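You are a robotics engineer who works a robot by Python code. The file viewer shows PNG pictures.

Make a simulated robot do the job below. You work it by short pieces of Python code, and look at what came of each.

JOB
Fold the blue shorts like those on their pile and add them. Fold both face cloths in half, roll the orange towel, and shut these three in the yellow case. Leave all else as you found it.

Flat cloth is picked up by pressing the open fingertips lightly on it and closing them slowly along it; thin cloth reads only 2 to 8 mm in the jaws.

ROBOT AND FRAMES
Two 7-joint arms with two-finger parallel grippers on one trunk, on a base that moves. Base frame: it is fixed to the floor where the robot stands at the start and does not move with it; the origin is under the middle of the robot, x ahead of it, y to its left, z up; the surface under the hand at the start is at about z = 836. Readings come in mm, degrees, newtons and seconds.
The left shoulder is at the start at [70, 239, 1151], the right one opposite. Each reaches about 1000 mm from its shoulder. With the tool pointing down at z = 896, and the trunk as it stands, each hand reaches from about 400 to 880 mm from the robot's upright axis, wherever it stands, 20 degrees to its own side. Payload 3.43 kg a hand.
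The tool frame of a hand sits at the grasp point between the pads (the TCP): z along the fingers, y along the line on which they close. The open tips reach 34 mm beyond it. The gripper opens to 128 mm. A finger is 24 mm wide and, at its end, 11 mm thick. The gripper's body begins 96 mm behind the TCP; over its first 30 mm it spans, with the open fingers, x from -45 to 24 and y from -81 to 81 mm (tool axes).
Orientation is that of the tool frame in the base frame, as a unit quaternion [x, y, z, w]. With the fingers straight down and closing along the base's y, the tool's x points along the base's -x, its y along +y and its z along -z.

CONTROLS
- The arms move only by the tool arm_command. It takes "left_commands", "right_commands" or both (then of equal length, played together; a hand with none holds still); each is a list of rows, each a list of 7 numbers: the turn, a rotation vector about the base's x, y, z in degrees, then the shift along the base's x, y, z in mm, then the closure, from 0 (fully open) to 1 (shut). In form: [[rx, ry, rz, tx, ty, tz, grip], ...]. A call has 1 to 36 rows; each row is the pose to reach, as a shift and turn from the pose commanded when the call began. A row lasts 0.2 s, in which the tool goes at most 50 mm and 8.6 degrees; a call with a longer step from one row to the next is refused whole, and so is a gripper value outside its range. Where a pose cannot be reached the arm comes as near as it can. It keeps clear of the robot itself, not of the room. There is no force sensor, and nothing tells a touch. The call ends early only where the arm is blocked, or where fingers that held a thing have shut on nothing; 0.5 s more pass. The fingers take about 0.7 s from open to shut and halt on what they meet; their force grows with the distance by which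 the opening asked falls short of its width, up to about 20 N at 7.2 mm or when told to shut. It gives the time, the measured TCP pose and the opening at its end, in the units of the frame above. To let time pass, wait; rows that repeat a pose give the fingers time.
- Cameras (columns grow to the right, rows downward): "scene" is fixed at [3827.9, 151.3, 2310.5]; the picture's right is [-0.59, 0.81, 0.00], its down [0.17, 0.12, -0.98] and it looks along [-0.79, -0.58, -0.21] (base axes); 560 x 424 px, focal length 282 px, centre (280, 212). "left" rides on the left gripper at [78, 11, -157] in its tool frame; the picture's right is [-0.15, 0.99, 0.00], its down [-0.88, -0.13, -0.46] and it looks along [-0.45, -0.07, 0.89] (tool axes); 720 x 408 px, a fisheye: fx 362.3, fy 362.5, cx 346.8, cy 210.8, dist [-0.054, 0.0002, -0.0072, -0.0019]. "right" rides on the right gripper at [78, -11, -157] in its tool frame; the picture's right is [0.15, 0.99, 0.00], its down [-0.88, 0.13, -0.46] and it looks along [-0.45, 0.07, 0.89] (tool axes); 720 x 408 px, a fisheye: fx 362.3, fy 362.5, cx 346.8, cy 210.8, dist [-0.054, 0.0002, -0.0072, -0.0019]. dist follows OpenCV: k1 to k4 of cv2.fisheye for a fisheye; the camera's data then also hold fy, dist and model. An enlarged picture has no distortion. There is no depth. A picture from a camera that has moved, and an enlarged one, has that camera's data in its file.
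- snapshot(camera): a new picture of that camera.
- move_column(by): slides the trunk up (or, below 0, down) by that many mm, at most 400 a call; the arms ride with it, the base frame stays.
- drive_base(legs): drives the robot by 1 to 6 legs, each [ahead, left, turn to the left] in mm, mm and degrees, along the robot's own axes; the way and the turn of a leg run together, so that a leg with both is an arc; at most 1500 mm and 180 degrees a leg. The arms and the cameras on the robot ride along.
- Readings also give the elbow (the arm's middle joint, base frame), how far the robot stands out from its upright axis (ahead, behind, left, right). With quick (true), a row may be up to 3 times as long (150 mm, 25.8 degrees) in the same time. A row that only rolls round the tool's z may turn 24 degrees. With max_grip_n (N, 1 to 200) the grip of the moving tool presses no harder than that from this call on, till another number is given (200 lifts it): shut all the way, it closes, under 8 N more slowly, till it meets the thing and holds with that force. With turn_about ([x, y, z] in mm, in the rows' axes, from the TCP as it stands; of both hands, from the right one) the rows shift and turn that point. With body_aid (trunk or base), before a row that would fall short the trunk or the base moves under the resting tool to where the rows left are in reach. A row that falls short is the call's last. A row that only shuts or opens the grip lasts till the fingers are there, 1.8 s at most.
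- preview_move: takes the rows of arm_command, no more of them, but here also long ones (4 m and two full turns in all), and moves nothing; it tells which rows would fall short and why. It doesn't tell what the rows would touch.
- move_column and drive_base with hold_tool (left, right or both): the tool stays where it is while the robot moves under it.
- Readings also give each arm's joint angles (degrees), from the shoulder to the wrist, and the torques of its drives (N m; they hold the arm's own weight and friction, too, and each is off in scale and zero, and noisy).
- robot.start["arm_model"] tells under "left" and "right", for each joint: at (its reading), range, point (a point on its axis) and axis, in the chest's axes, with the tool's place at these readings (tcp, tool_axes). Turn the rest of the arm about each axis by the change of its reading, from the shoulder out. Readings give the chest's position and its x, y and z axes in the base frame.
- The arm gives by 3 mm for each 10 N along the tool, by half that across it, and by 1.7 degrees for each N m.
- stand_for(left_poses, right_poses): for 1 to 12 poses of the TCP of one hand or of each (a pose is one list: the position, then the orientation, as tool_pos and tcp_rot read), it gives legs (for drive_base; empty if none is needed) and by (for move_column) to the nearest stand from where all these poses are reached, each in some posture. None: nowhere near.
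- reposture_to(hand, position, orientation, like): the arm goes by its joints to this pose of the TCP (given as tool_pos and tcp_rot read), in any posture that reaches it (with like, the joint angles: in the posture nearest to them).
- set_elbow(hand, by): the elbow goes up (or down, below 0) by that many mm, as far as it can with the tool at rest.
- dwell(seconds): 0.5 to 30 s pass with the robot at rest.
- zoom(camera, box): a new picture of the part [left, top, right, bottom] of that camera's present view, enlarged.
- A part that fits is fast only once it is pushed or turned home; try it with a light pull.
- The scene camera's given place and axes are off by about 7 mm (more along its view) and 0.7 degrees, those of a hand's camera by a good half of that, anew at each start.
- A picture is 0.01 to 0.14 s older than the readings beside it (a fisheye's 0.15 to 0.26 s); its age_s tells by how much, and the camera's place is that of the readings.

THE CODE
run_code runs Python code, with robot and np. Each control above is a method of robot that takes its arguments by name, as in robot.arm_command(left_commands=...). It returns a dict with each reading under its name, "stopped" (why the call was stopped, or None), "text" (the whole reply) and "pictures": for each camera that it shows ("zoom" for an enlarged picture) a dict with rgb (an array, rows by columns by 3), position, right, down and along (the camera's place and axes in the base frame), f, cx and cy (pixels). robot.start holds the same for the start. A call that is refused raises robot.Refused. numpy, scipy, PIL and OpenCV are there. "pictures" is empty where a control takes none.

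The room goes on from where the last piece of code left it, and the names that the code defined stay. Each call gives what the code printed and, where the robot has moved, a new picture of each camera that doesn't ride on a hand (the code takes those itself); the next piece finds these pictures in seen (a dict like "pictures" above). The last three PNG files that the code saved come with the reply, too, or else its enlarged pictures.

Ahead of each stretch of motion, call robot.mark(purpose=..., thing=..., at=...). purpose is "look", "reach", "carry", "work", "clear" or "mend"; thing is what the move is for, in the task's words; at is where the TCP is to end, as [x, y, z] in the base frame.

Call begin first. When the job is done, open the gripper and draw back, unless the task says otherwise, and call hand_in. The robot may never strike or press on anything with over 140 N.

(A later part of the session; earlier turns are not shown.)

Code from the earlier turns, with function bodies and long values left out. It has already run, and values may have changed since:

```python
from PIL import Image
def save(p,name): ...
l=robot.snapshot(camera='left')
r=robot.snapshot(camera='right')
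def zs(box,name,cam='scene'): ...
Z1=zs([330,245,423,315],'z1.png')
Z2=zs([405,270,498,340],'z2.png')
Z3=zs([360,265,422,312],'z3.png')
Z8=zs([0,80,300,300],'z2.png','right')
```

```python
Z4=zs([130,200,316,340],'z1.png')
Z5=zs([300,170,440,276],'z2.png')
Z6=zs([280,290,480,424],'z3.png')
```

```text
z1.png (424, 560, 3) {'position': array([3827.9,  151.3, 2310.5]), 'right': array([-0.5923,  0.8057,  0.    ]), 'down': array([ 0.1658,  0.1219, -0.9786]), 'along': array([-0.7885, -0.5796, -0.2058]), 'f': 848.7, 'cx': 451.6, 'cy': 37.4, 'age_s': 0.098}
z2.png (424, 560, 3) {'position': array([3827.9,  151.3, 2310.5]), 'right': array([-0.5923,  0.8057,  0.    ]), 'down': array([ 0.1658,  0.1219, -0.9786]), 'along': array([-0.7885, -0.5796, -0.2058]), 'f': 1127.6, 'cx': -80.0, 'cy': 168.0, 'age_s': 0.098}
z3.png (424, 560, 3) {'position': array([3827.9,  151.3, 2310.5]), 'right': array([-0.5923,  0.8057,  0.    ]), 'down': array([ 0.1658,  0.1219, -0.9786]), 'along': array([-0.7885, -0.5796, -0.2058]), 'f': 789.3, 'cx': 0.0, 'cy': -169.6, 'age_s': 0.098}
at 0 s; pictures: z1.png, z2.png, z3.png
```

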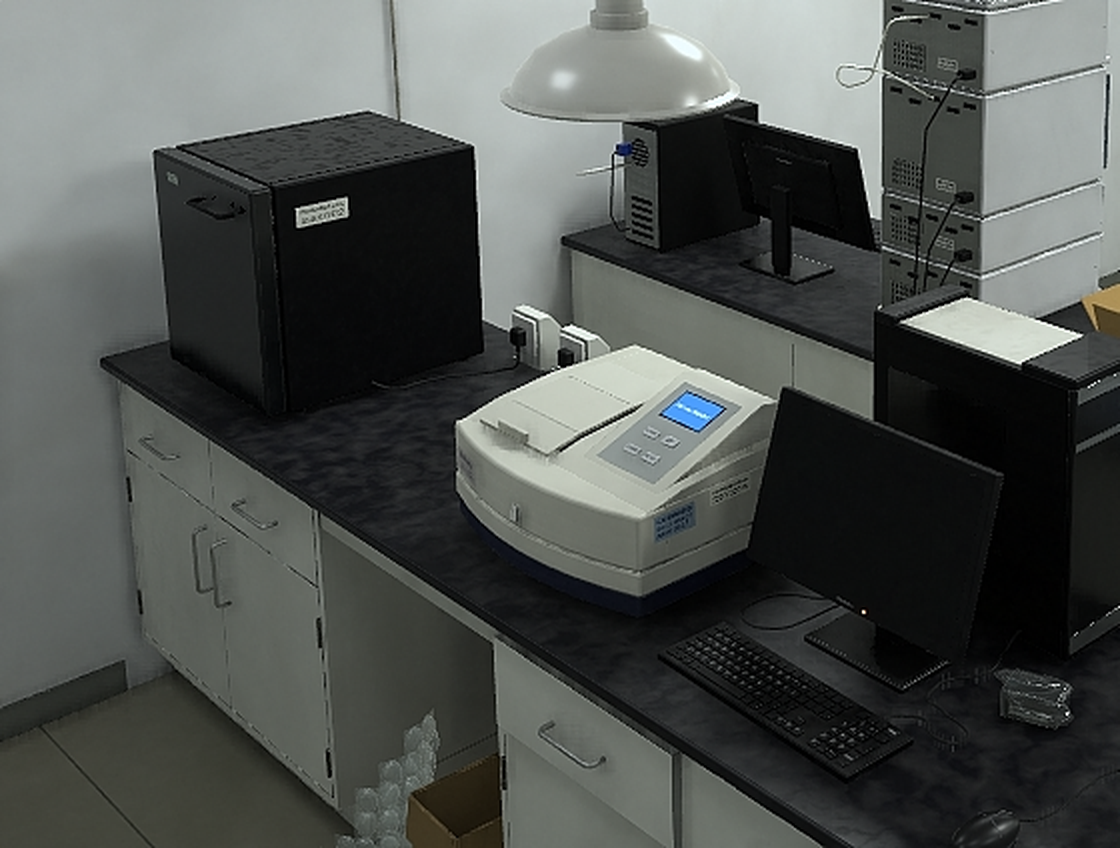

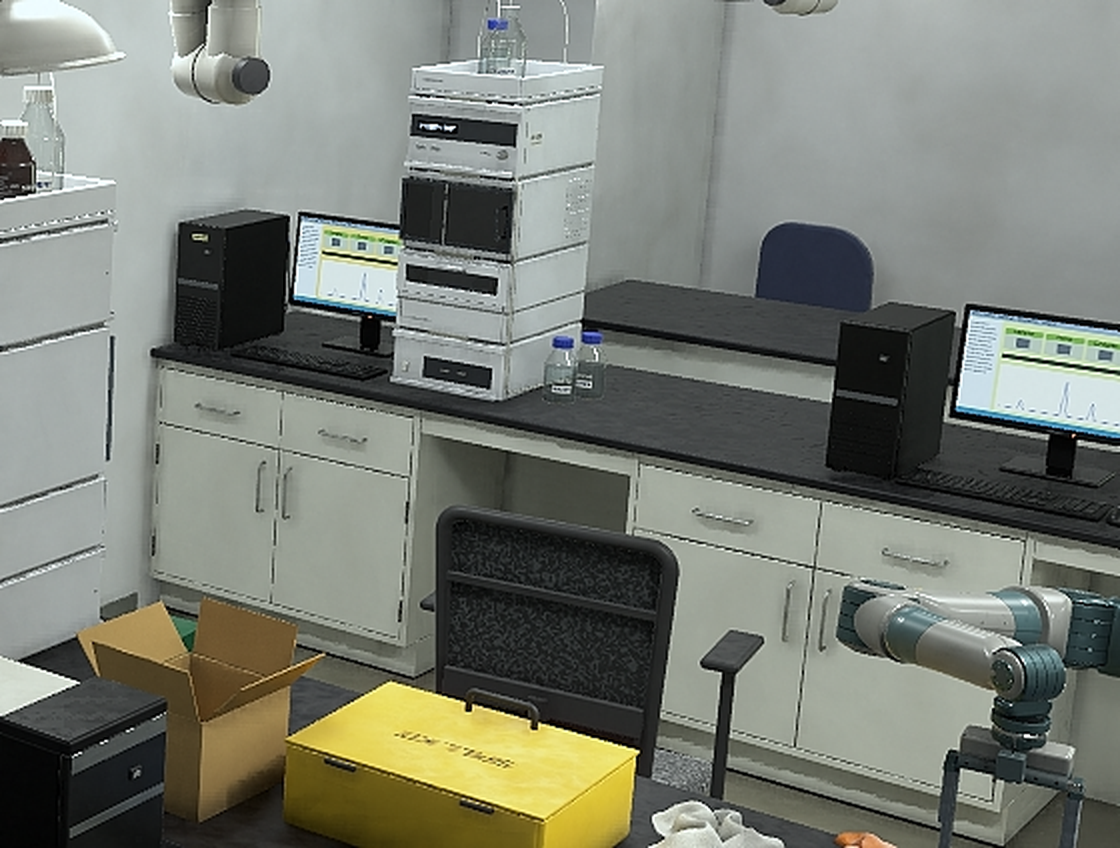

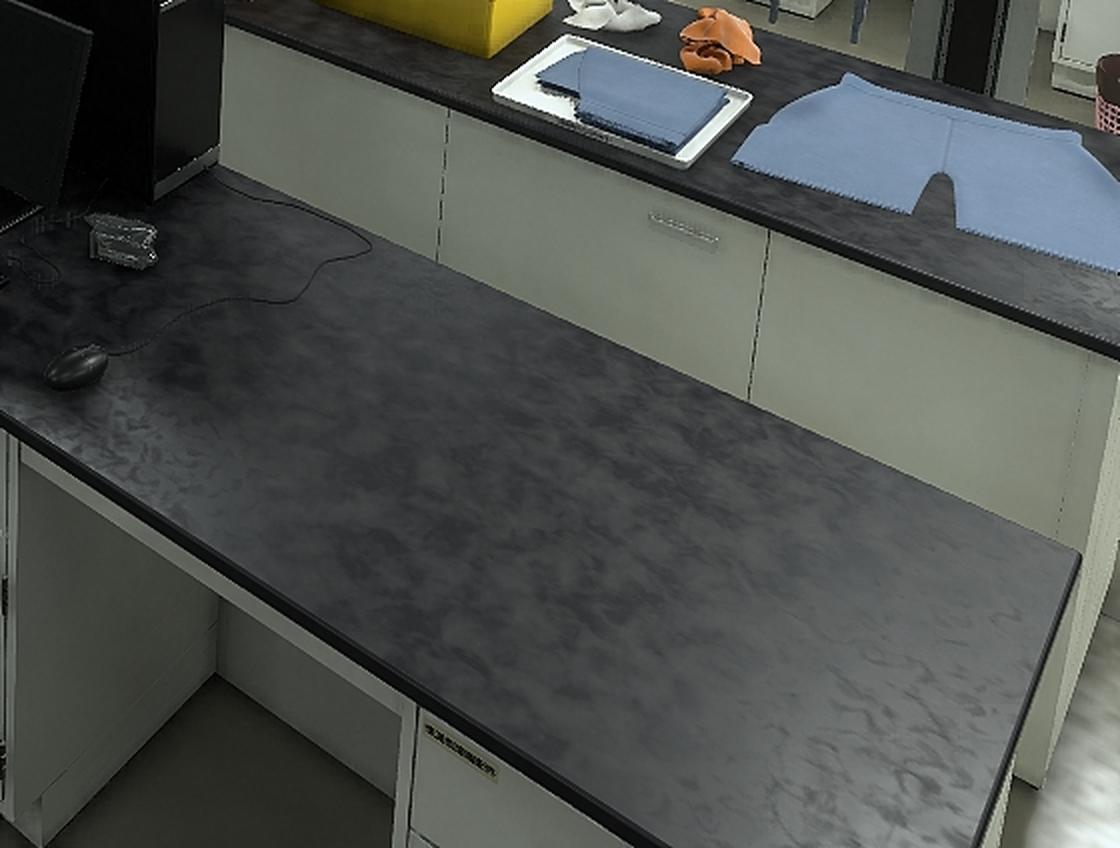

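```python
Z4=zs([472,230,502,252],'z1.png')
Z5=zs([520,235,560,265],'z2.png')
def ray(p,u,v):
    if p.get('model')=='fisheye':
        import cv2
        K=np.array([[p['f'],0,p['cx']],[0,p['fy'],p['cy']],[0,0,1]])
        xd=(u-p['cx'])/p['f'];yd=(v-p['cy'])/p['fy']
        td=np.hypot(xd,yd);th=td;k=p['dist']
        for i in range(30):
            fth=th*(1+k[0]*th**2+k[1]*th**4+k[2]*th**6+k[3]*th**8)-td
            dth=1+3*k[0]*th**2+5*k[1]*th**4+7*k[2]*th**6+9*k[3]*th**8
            th-=fth/dth
        s=np.sin(th)/td if td>1e-9 else 1
        d=xd*s*p['right']+yd*s*p['down']+np.cos(th)*p['along']
    else:
        d=(u-p['cx'])/p['f']*p['right']+(v-p['cy'])/p['f']*p['down']+p['along']
    return np.array(p['position'],float),d/np.linalg.norm(d)
def onz(p,u,v,z=836,s=1):
    o,d=ray(p,u/s,v/s);t=(z-o[2])/d[2];return (o+t*d).round(1)
def proj(p,X):
    d=np.array(X,float)-p['position'];x,y,z=d@p['right'],d@p['down'],d@p['along']
    if p.get('model')=='fisheye':
        r=np.hypot(x,y);th=np.arctan2(r,z);k=p['dist']
        td=th*(1+k[0]*th**2+k[1]*th**4+k[2]*th**6+k[3]*th**8)
        return np.array([p['cx']+p['f']*td*x/r,p['cy']+p['fy']*td*y/r])
    return np.array([p['cx']+p['f']*x/z,p['cy']+p['f']*y/z])
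def tri(obs):
    A=np.zeros((3,3));b=np.zeros(3);R=[]
    for p,u,v in obs:
        o,d=ray(p,u,v);M=np.eye(3)-np.outer(d,d);A+=M;b+=M@o;R.append((o,M))
    X=np.linalg.solve(A,b)
    return X.round(1),[round(float(np.linalg.norm(M@(X-o))),1) for o,M in R]
L0=l['pictures']['left'];R0=r['pictures']['right']
print('scene shorts')
for n,(u,v) in dict(wR=(319,190),wL=(820,320),hemRo=(67,379),hemRi=(453,494),hemLi=(553,523),hemLo=(1002,646),crotch=(520,404),t1=(1108,388),t2=(952,797),t3=(0,445),t4=(120,92)).items():
    print(n,onz(Z2,u,v,836,2))
print('left cam')
for n,(u,v) in dict(wL=(222,4),wR=(19,112),crotch=(155,260),e1=(409,10),e2=(399,300),notch=(352,231),seamtop=(101,104)).items():
    print(n,onz(L0,u,v,838))
print('right cam')
for n,(u,v) in dict(wL=(669,63),crotch=(531,232),notch=(293,207),seamtop=(574,52),tray1=(258,148),tray2=(24,102)).items():
    print(n,onz(R0,u,v,838))
```

```text
z1.png (424, 560, 3) {'position': array([3827.9,  151.3, 2310.5]), 'right': array([-0.5923,  0.8057,  0.    ]), 'down': array([ 0.1658,  0.1219, -0.9786]), 'along': array([-0.7885, -0.5796, -0.2058]), 'f': 4510.3, 'cx': -3032.0, 'cy': -252.0, 'age_s': 0.098}
z2.png (424, 560, 3) {'position': array([3827.9,  151.3, 2310.5]), 'right': array([-0.5923,  0.8057,  0.    ]), 'down': array([ 0.1658,  0.1219, -0.9786]), 'along': array([-0.7885, -0.5796, -0.2058]), 'f': 3946.5, 'cx': -3360.0, 'cy': -320.0, 'age_s': 0.098}
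scene shorts
wR [ 427.7 -215.7  836. ]
wL [443.5 177.3 836. ]
hemRo [ 939.  -328.5  836. ]
hemRi [947.7 -42.3 836. ]
hemLi [948.5  26.1 836. ]
hemLo [940.8 309.7 836. ]
crotch [759.4 -16.2 836. ]
t1 [438.  377.7 836. ]
t2 [1175.6  284.   836. ]
t3 [1082.9 -348.8  836. ]
t4 [ 307.8 -412.5  836. ]
left cam
wL [495.4 219.6 838. ]
wR [ 505.8 -175.5  838. ]
crotch [794.   29.8 838. ]
e1 [538.3 409.5 838. ]
e2 [902.9 365.2 838. ]
notch [783.3 316.1 838. ]
seamtop [560.6  28.6 838. ]
right cam
wL [488.4 220.  838. ]
crotch [787.2  33.2 838. ]
notch [ 795.7 -260.9  838. ]
seamtop [556.6  20.6 838. ]
tray1 [ 732.7 -303.8  838. ]
tray2 [ 684.7 -692.9  838. ]
at 0 s; pictures: z1.png, z2.png
```

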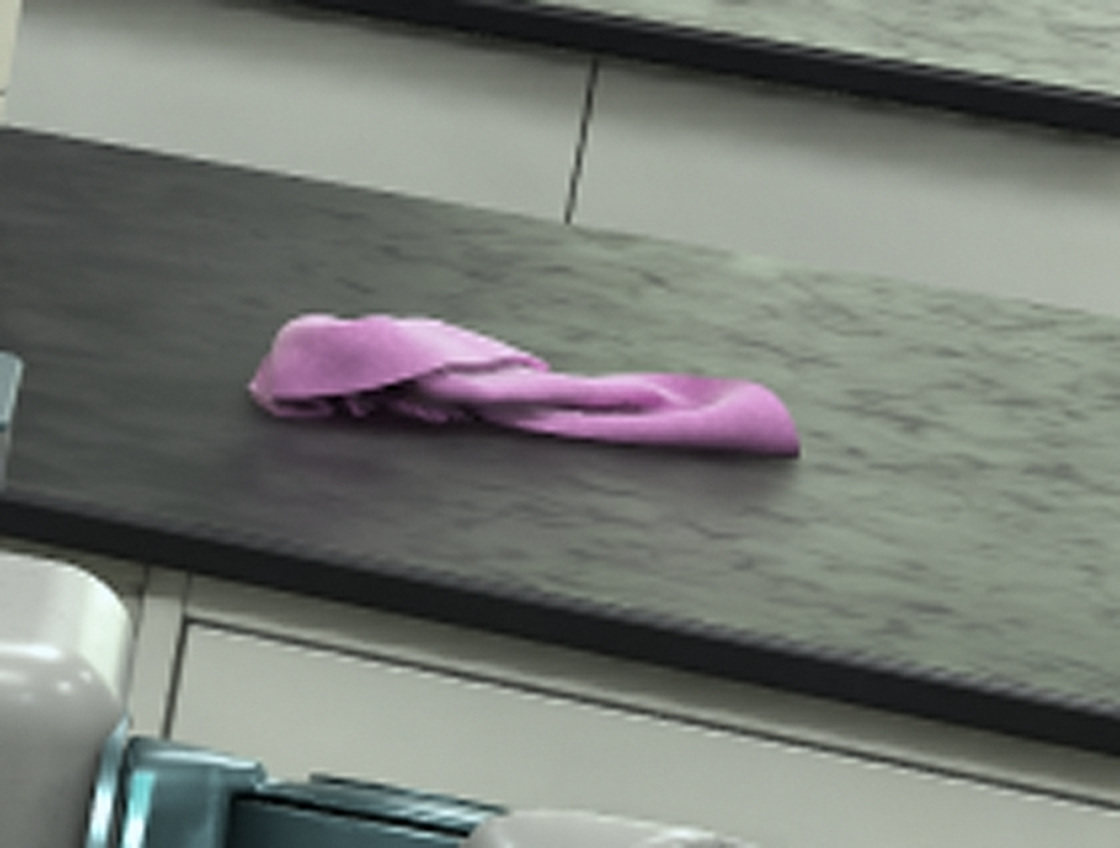

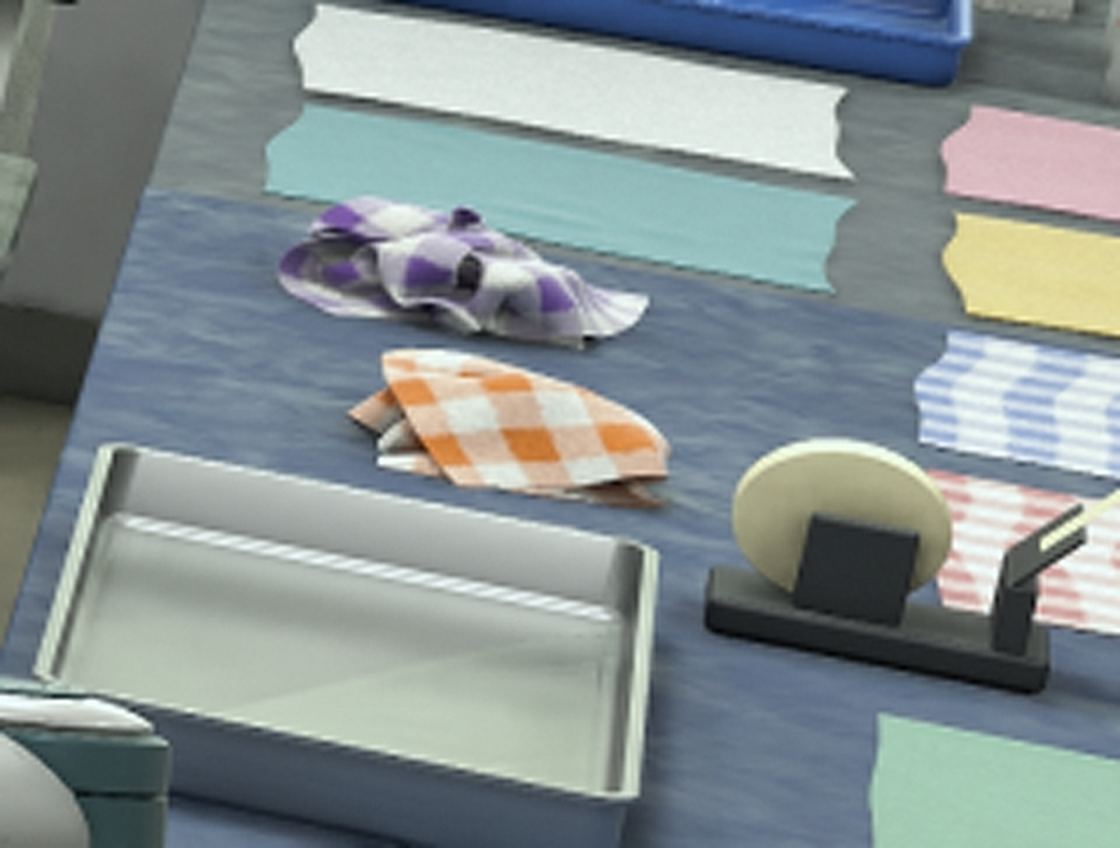

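```python
import time
ZL=zs([0,0,408,408],'z1.png','left')
ZR=zs([270,0,678,408],'z2.png','right')
ZG=zs([405,255,505,331],'z3.png')
```

```text
z1.png (720, 720, 3) {'position': array([ 565.3,  341.6, 1213.4]), 'right': array([1.448e-01, 9.895e-01, 4.000e-04]), 'down': array([ 0.8807, -0.1291,  0.4557]), 'along': array([ 0.451 , -0.0657, -0.8902]), 'f': 167.9, 'cx': 359.9, 'cy': 359.9, 'age_s': 0.236}
z2.png (720, 720, 3) {'position': array([ 612.5, -228.2, 1191. ]), 'right': array([-1.468e-01,  9.892e-01, -4.000e-04]), 'down': array([0.8801, 0.1308, 0.4564]), 'along': array([ 0.4515,  0.0666, -0.8898]), 'f': 167.9, 'cx': 359.9, 'cy': 359.9, 'age_s': 0.194}
z3.png (424, 560, 3) {'position': array([3827.9,  151.3, 2310.5]), 'right': array([-0.5923,  0.8057,  0.    ]), 'down': array([ 0.1658,  0.1219, -0.9786]), 'along': array([-0.7885, -0.5796, -0.2058]), 'f': 1572.7, 'cx': -696.3, 'cy': -239.9, 'age_s': 0.098}
at 0 s; pictures: z1.png, z2.png, z3.png
```

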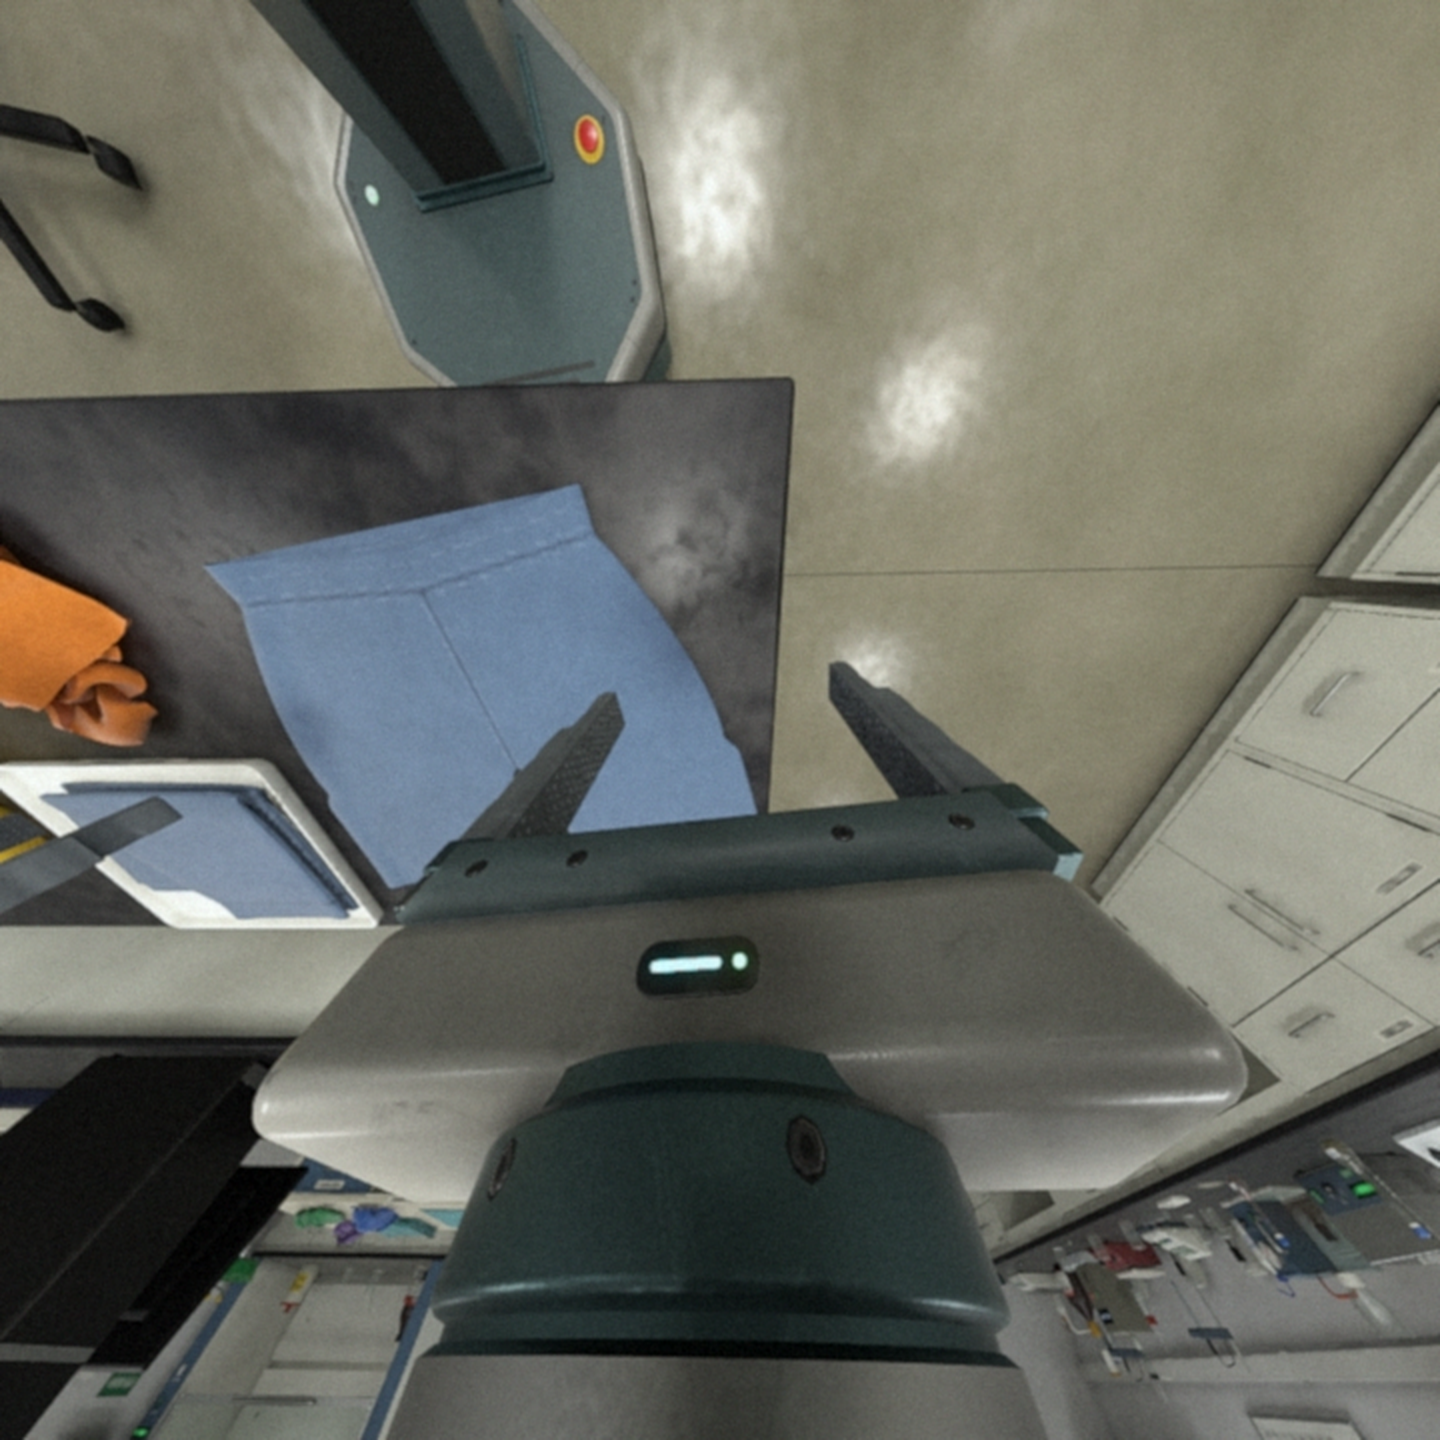

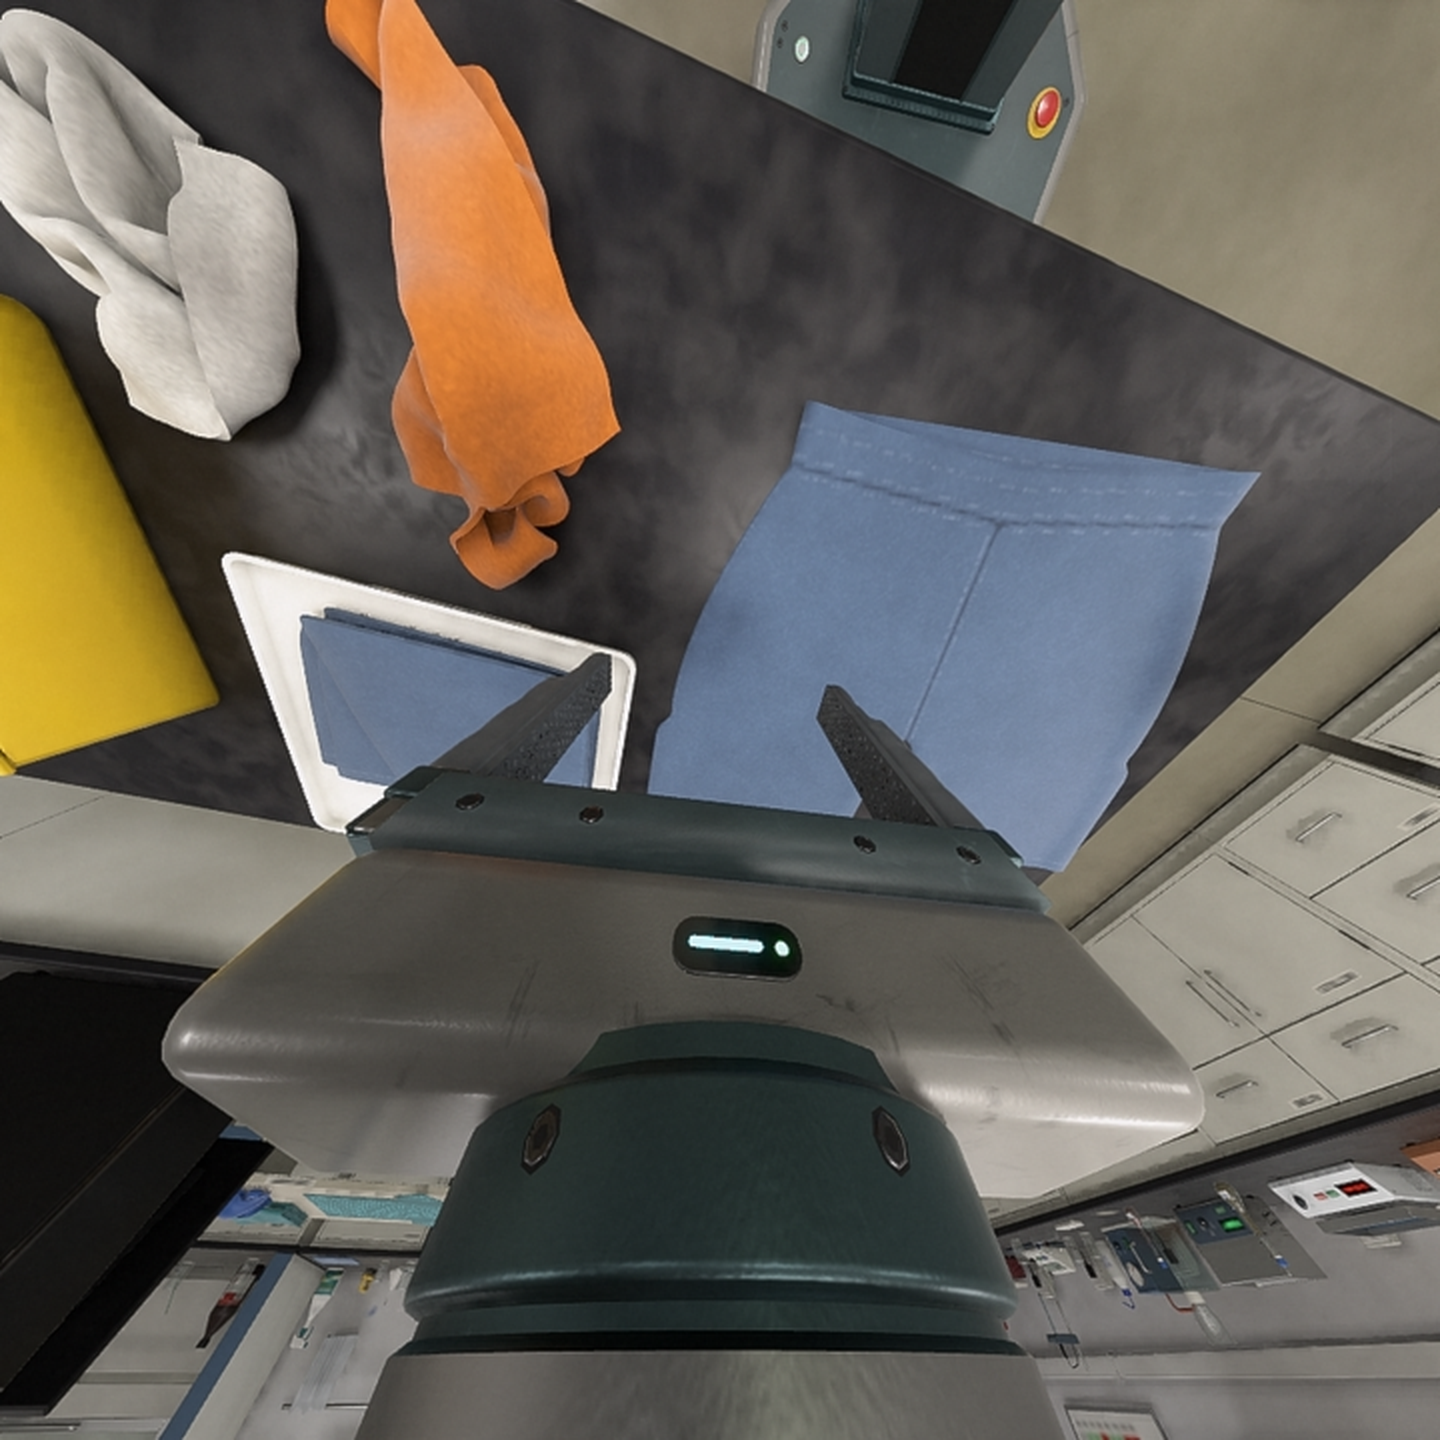

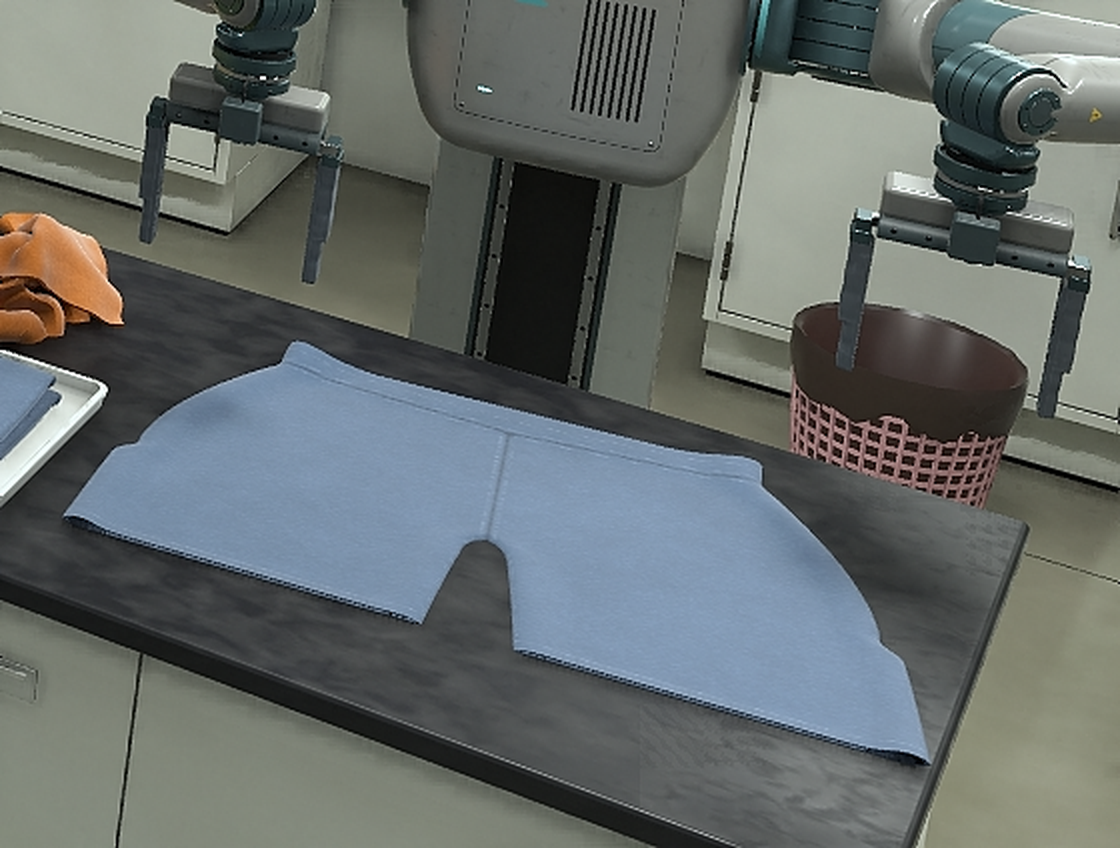

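```python
from scipy.spatial.transform import Rotation as Rot
from scipy.optimize import least_squares
import cv2
obsL=dict(wL=(579,485),wR=(205,567),seam=(424,592),crotch=(517,768),tc=(793,379),nR=(328,795),nL=(725,737),hRo=(391,887),oc=(128,624))
obsR=dict(wL=(1261,473),wR=(809,401),seam=(1001,526),crotch=(909,741),nR=(671,712),nL=(1126,763),oc=(620,430),hLo=(1062,872))
obsS=dict(wR=(298,341),wL=(761,461),seam=(507,432),crotch=(485,539),nR=(138,441),nL=(883,644),hRo=(63,517),hLo=(931,765),tc=(1028,524),oc=(123,323))
tips={(147,242):[689.3,-216.9-69.5,1000.1],(309,282):[689.3,-216.9+69.5,1000.1],(845,368):[642.9,330.5-69.5,1022.6],(1046,417):[642.9,330.5+69.5,1022.6]}
def corr(p,c):
    # c: rotvec in camera axes (deg), shift in camera axes (mm)
    q=dict(p);M=np.array([p['right'],p['down'],p['along']]).T
    U,_,Vt=np.linalg.svd(M);M=U@Vt
    M2=M@Rot.from_rotvec(np.radians(c[:3])).as_matrix()
    q['right'],q['down'],q['along']=M2.T
    q['position']=np.array(p['position'])+M@np.array(c[3:6]);return q
names=list(obsS)
X0=np.array([onz(ZL,*obsL[n],838,2) if n in obsL else onz(ZR,*obsR[n],838,2) for n in names])
def res(x):
    cS,cL,cR=x[:6],x[6:12],x[12:18];X=x[18:].reshape(-1,3);r=[]
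    S,L,R=corr(ZG,cS),corr(ZL,cL),corr(ZR,cR)
    for i,n in enumerate(names):
        r+=list((proj(S,X[i])*2-obsS[n])/2)
        if n in obsL:r+=list((proj(L,X[i])*2-obsL[n])/1.5)
        if n in obsR:r+=list((proj(R,X[i])*2-obsR[n])/1.5)
        r.append((X[i,2]-(835 if n=='tc' else 840))/(2 if n=='tc' else 5))
    for uv,P in tips.items(): r+=list((proj(S,P)*2-uv)/2)
    r+=list(cS[:3]/0.7)+list(cS[3:]/8)+list(cL[:3]/0.4)+list(cL[3:]/3)+list(cR[:3]/0.4)+list(cR[3:]/3)
    return np.array(r)
sol=least_squares(res,np.r_[np.zeros(18),X0.ravel()])
np.set_printoptions(suppress=True,precision=2,linewidth=160)
print(sol.x[:18].reshape(3,6),sol.cost);print(dict(zip(names,sol.x[18:].reshape(-1,3).round(1).tolist())))
print(res(sol.x).round(1))
CAL=dict(scene=sol.x[:6],left=sol.x[6:12],right=sol.x[12:18])
def projN(p,X):
    d=X-p['position'];x,y,z=d@p['right'],d@p['down'],d@p['along']
    if p.get('model')=='fisheye':
        r=np.hypot(x,y)+1e-9;th=np.arctan2(r,z);k=p['dist']
        td=th*(1+k[0]*th**2+k[1]*th**4+k[2]*th**6+k[3]*th**8)
        u,v=p['cx']+p['f']*td*x/r,p['cy']+p['fy']*td*y/r
        bad=th>1.3
    else:
        u,v=p['cx']+p['f']*x/z,p['cy']+p['f']*y/z;bad=z<=0
    u=np.where(bad,-99,u);v=np.where(bad,-99,v)
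    return u,v
def top(p,xr,yr,z=838,s=1.5,name='top.png',grid=50,marks=()):
    # up = +x, left = +y
    xs=np.arange(xr[1],xr[0],-1/s);ys=np.arange(yr[1],yr[0],-1/s)
    Xg,Yg=np.meshgrid(xs,ys,indexing='ij')
    u,v=projN(p,np.stack([Xg,Yg,np.full_like(Xg,z)],-1))
    im=cv2.remap(np.ascontiguousarray(p['rgb']),(u-0.5).astype('f4'),(v-0.5).astype('f4'),cv2.INTER_CUBIC)
    ov=im.copy()
    for x in range(int(np.ceil(xr[0]/grid))*grid,int(xr[1]),grid):
        rr=int((xr[1]-x)*s);cv2.line(ov,(0,rr),(im.shape[1],rr),(255,255,0),1)
    for y in range(int(np.ceil(yr[0]/grid))*grid,int(yr[1]),grid):
        c=int((yr[1]-y)*s);cv2.line(ov,(c,0),(c,im.shape[0]),(255,255,0),1)
    im=cv2.addWeighted(im,0.75,ov,0.25,0)
    for x in range(int(np.ceil(xr[0]/grid))*grid,int(xr[1]),grid):
        cv2.putText(im,str(x),(2,int((xr[1]-x)*s)-2),0,0.42,(255,255,0),1)
    for y in range(int(np.ceil(yr[0]/grid))*grid,int(yr[1]),grid):
        cv2.putText(im,str(y),(int((yr[1]-y)*s)+2,12),0,0.42,(255,255,0),1)
    for m in marks: cv2.circle(im,(int((yr[1]-m[1])*s),int((xr[1]-m[0])*s)),4,(255,0,0),1)
    if name: Image.fromarray(im).save(name)
    return im
def Z(cam,box):
    return corr(robot.zoom(camera=cam,box=box)['pictures']['zoom'],CAL[cam])
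S1=corr(Z1,CAL['scene']);S2=corr(Z2,CAL['scene']);S3=corr(Z3,CAL['scene'])
top(S2,(350,1250),(-400,480),name='z1.png',s=1.2)
top(S1,(300,1250),(-1350,-250),z=850,name='z2.png',s=1.2)
top(corr(ZR,CAL['right']),(250,1100),(-950,450),name='z3.png',s=1.0);
```

```text
[[-0.72  0.36 -0.61  2.29 -4.47 -2.64]
 [ 0.42 -0.38  0.02 -2.66 -1.3  -4.36]
 [ 0.34  0.02  0.32  0.93 -1.42 -1.32]] 20.96966874652264
{'wR': [499.4, -172.0, 851.6], 'wL': [488.5, 217.1, 846.2], 'seam': [554.4, 21.6, 841.4], 'crotch': [781.7, 26.6, 840.4], 'nR': [784.7, -259.2, 840.5], 'nL': [774.4, 313.7, 840.2], 'hRo': [978.7, -284.7, 841.5], 'hLo': [966.4, 347.5, 843.5], 'tc': [442.7, 417.8, 834.7], 'oc': [535.8, -319.7, 841.2]}
[-2.5  0.8  0.2 -0.2  1.3 -0.   2.3  0.1  1.5 -0.8 -0.4  0.2  0.4  1.2  1.3  0.5 -0.6  0.7 -0.6 -0.6  0.3  1.3 -0.8  0.3  0.3 -1.5 -0.4  0.1  0.1 -0.2  0.1
 -0.5 -0.2  0.4  0.1 -0.7  0.2  0.7 -0.   0.3  0.   0.   0.1  0.3 -0.3 -0.   0.3 -0.3  0.3  0.3 -0.1  0.7 -0.1 -0.2  0.2  0.  -0.2  0.3  0.3 -0.1 -0.1 -0.2
  0.1  0.2  0.1 -0.7  0.1 -0.7  0.4 -0.4 -0.1 -0.9 -1.   0.5 -0.9  0.3 -0.6 -0.3  1.  -0.9  0.1 -0.9 -0.4 -1.5  0.9  0.   0.8  0.3 -0.5 -0.4]
at 0 s; pictures: z1.png, z2.png, z3.png
```

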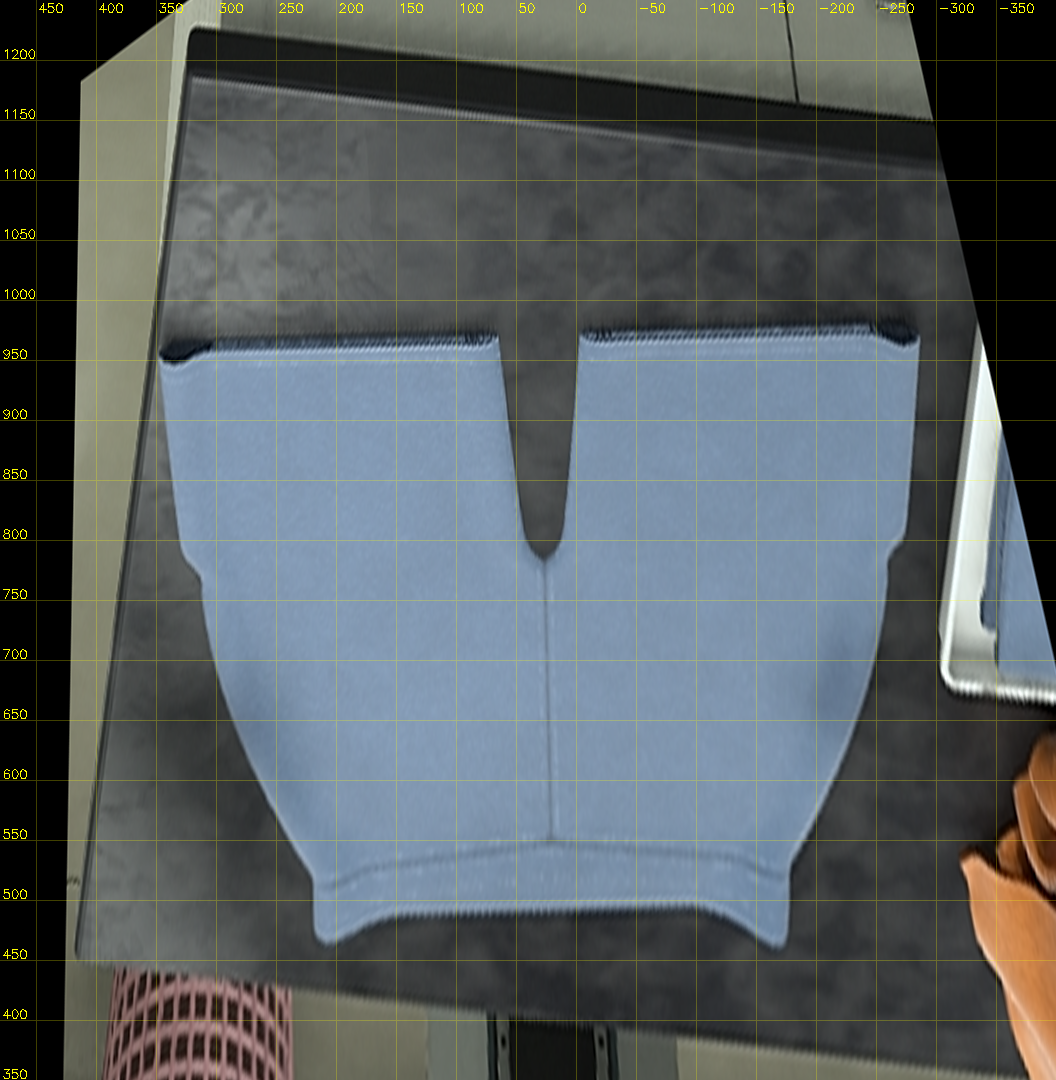

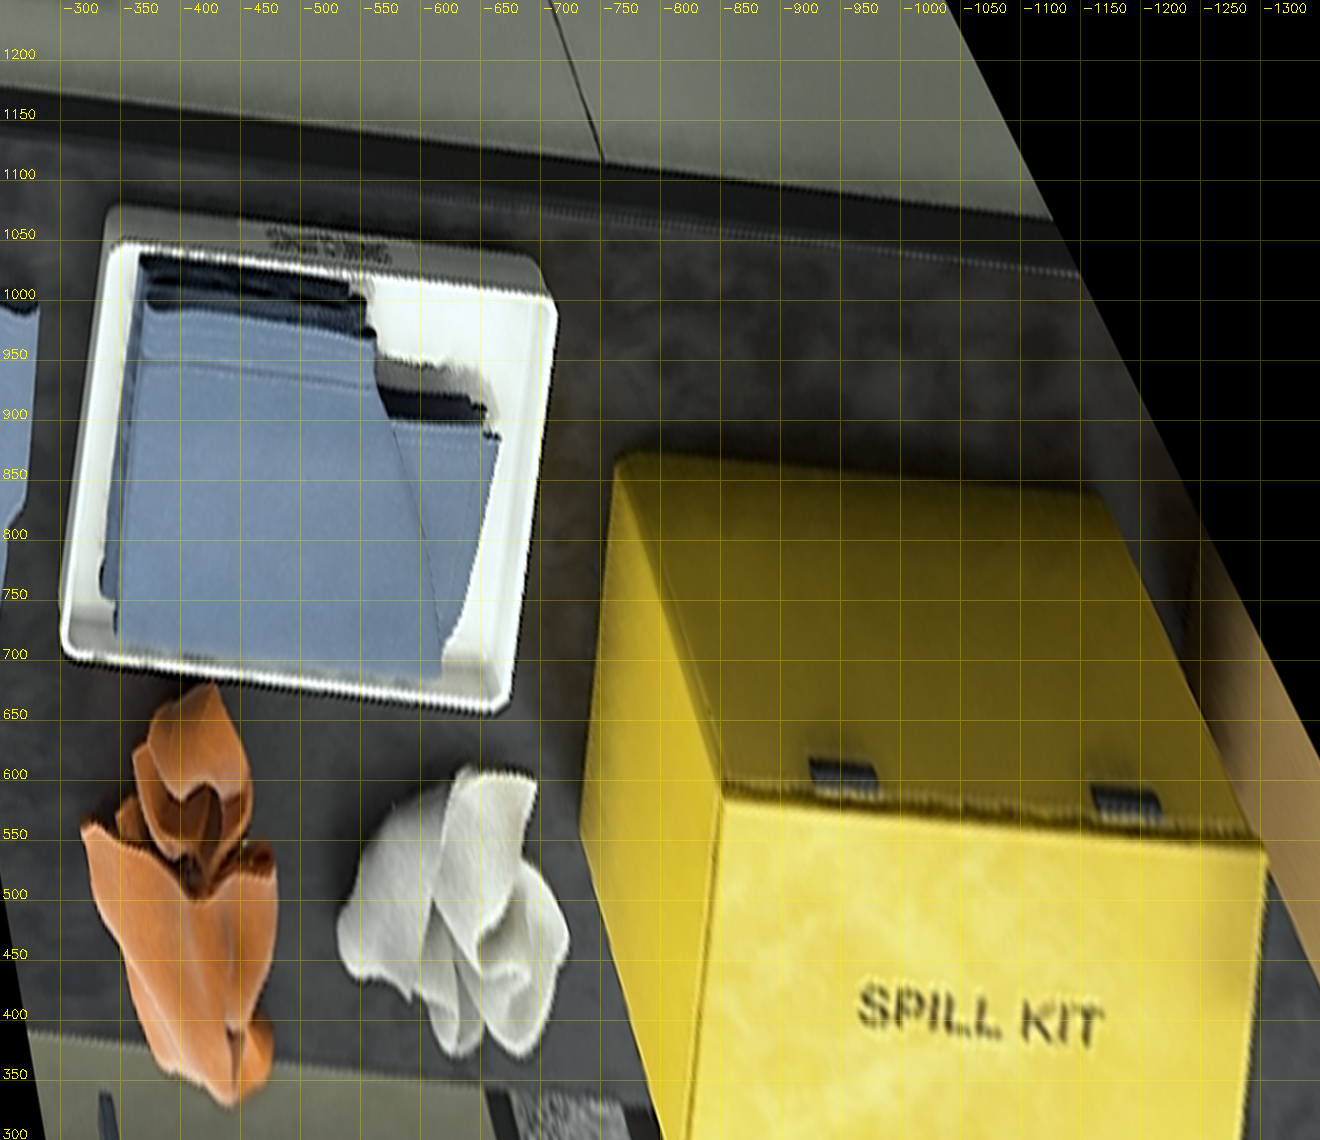

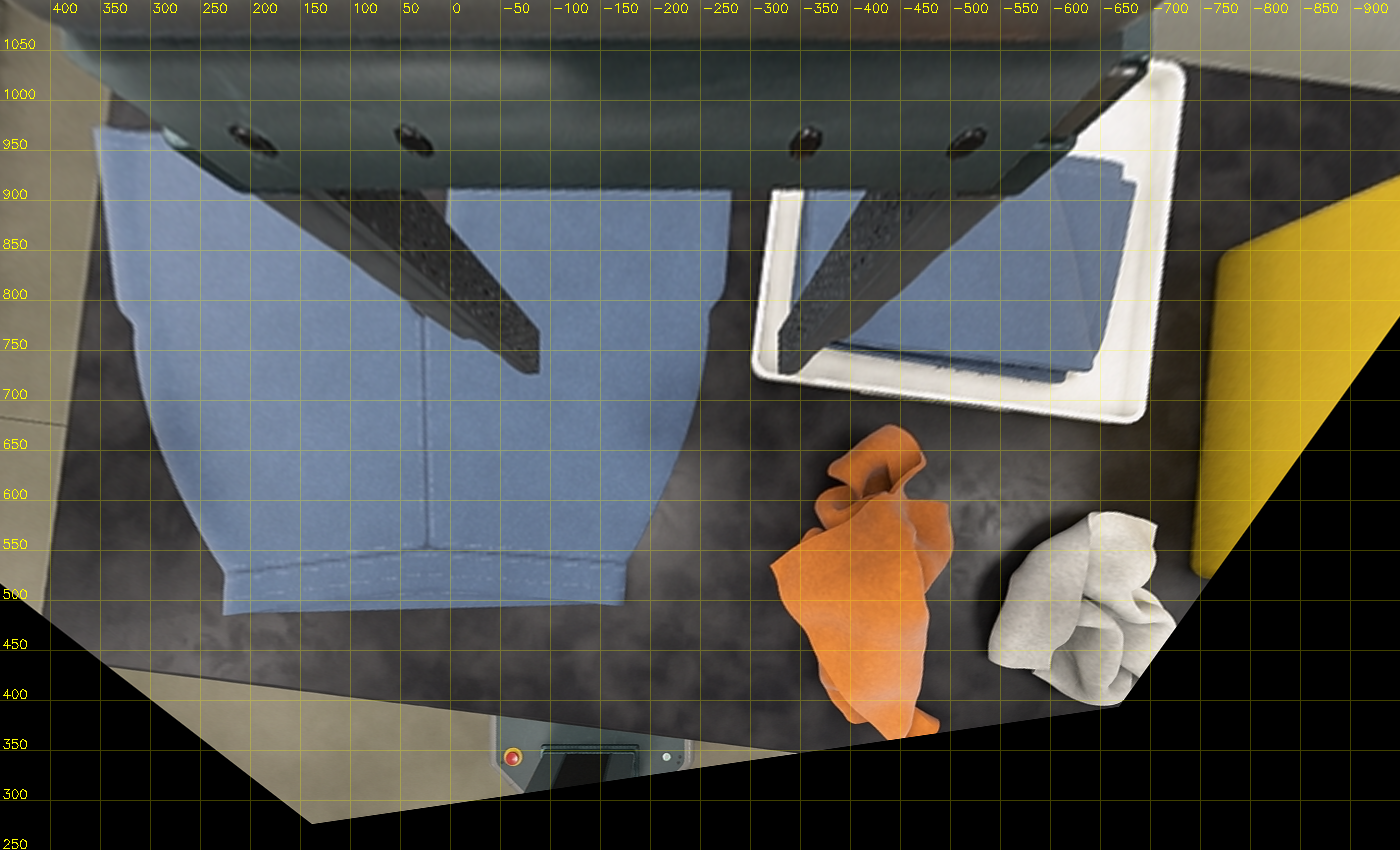

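```python
LW=corr(ZL,CAL['left']);RW=corr(ZR,CAL['right'])
def T2(*obs): return tri([(p,u/2,v/2) for p,u,v in obs])
print('estop',T2((LW,589,137),(RW,1046,108)));print('led',T2((LW,372,194),(RW,802,48)))
zb=T2((LW,372,194),(RW,802,48))[0][2]
for uv in [(345,112),(335,180),(410,362),(455,385),(625,380),(660,310),(625,115),(510,0)]: print(uv,onz(LW,*uv,zb,2))
print('chair wheels',onz(LW,135,185,0,2),onz(LW,118,328,0,2))
# pile
R8=corr(Z8,CAL['right'])
print('pile top fold outer',T2((R8,548,582),(S3,453,286)))
print('pile hem corner',T2((R8,637,962),(S3,277,380)))
print('pile top fold inner',T2((LW,238,793),(S3,898,430)))
print('pile waist inner',T2((LW,322,915),(S3,742,608)))
print('pile waist outer',T2((LW,237,917),(S3,410,486)))
print('tray corner',T2((R8,368,435),(S3,380,250)),T2((R8,1335,680),(S3,980,443)))
print('case corner',T2((R8,350,785),(S1,447,459)))
for uv in [(68,338),(447,459),(586,356)]: print('case bottom',onz(S1,*uv,836,2))
for z in (970,980):
  print([onz(S1,*uv,z,2) for uv in [(68,213),(457,333),(601,232),(224,126)]])
print('pink',[onz(corr(Z4,CAL['scene']),*uv,838,2) for uv in [(250,400),(800,457),(0,500),(1120,710),(0,128),(1120,315)]])
```

```text
estop (array([-96.9, 207. , 259.7]), [0.9, 0.9])
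led (array([ -96.6, -197.9,  257.5]), [0.8, 0.8])
(345, 112) [-183.6 -190.7  257.5]
(335, 180) [-121.8 -253.9  257.5]
(410, 362) [ 116.4 -253.5  257.5]
(455, 385) [ 164.  -178.2  257.5]
(625, 380) [210.8 183.5 257.5]
(660, 310) [121.4 280.3 257.5]
(625, 115) [-109.4  273.8  257.5]
(510, 0) [-237.2  126.9  257.5]
chair wheels [-367.7 -867.3    0. ] [ -175.4 -1122.6     0. ]
pile top fold outer (array([ 721.1, -609.6,  864.6]), [1.0, 1.0])
pile hem corner (array([ 917.1, -654.1,  861.3]), [6.3, 6.3])
pile top fold inner (array([ 751.4, -341.4,  864.3]), [0.8, 0.8])
pile waist inner (array([ 995.6, -377.3,  862.1]), [13.8, 13.8])
pile waist outer (array([ 990.1, -556.8,  861.1]), [0.4, 0.4])
tray corner (array([ 676.6, -667.3,  854.4]), [1.5, 1.5]) (array([ 719.8, -301.7,  856.1]), [0.2, 0.2])
case corner (array([ 844.1, -772. ,  838.8]), [0.7, 0.7])
case bottom [  809.7 -1177.5   836. ]
case bottom [ 837.3 -774.5  836. ]
case bottom [ 527.1 -740.1  836. ]
[array([  809. , -1185.8,   970. ]), array([ 849.9, -771.4,  970. ]), array([ 524.1, -737.7,  970. ]), array([  481.8, -1155.7,   970. ])]
[array([  831.4, -1175.8,   980. ]), array([ 872. , -764.5,  980. ]), array([ 548.7, -731.1,  980. ]), array([  506.7, -1146. ,   980. ])]
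pink [array([-1867. ,   184.5,   838. ]), array([-1932.3,   420.6,   838. ]), array([-1583.5,    86.7,   838. ]), array([-1545.8,   540.8,   838. ]), array([-2402.6,    46.9,   838. ]), array([-2355.2,   566.5,   838. ])]
at 0 s; pictures: none, as the robot has not moved
```

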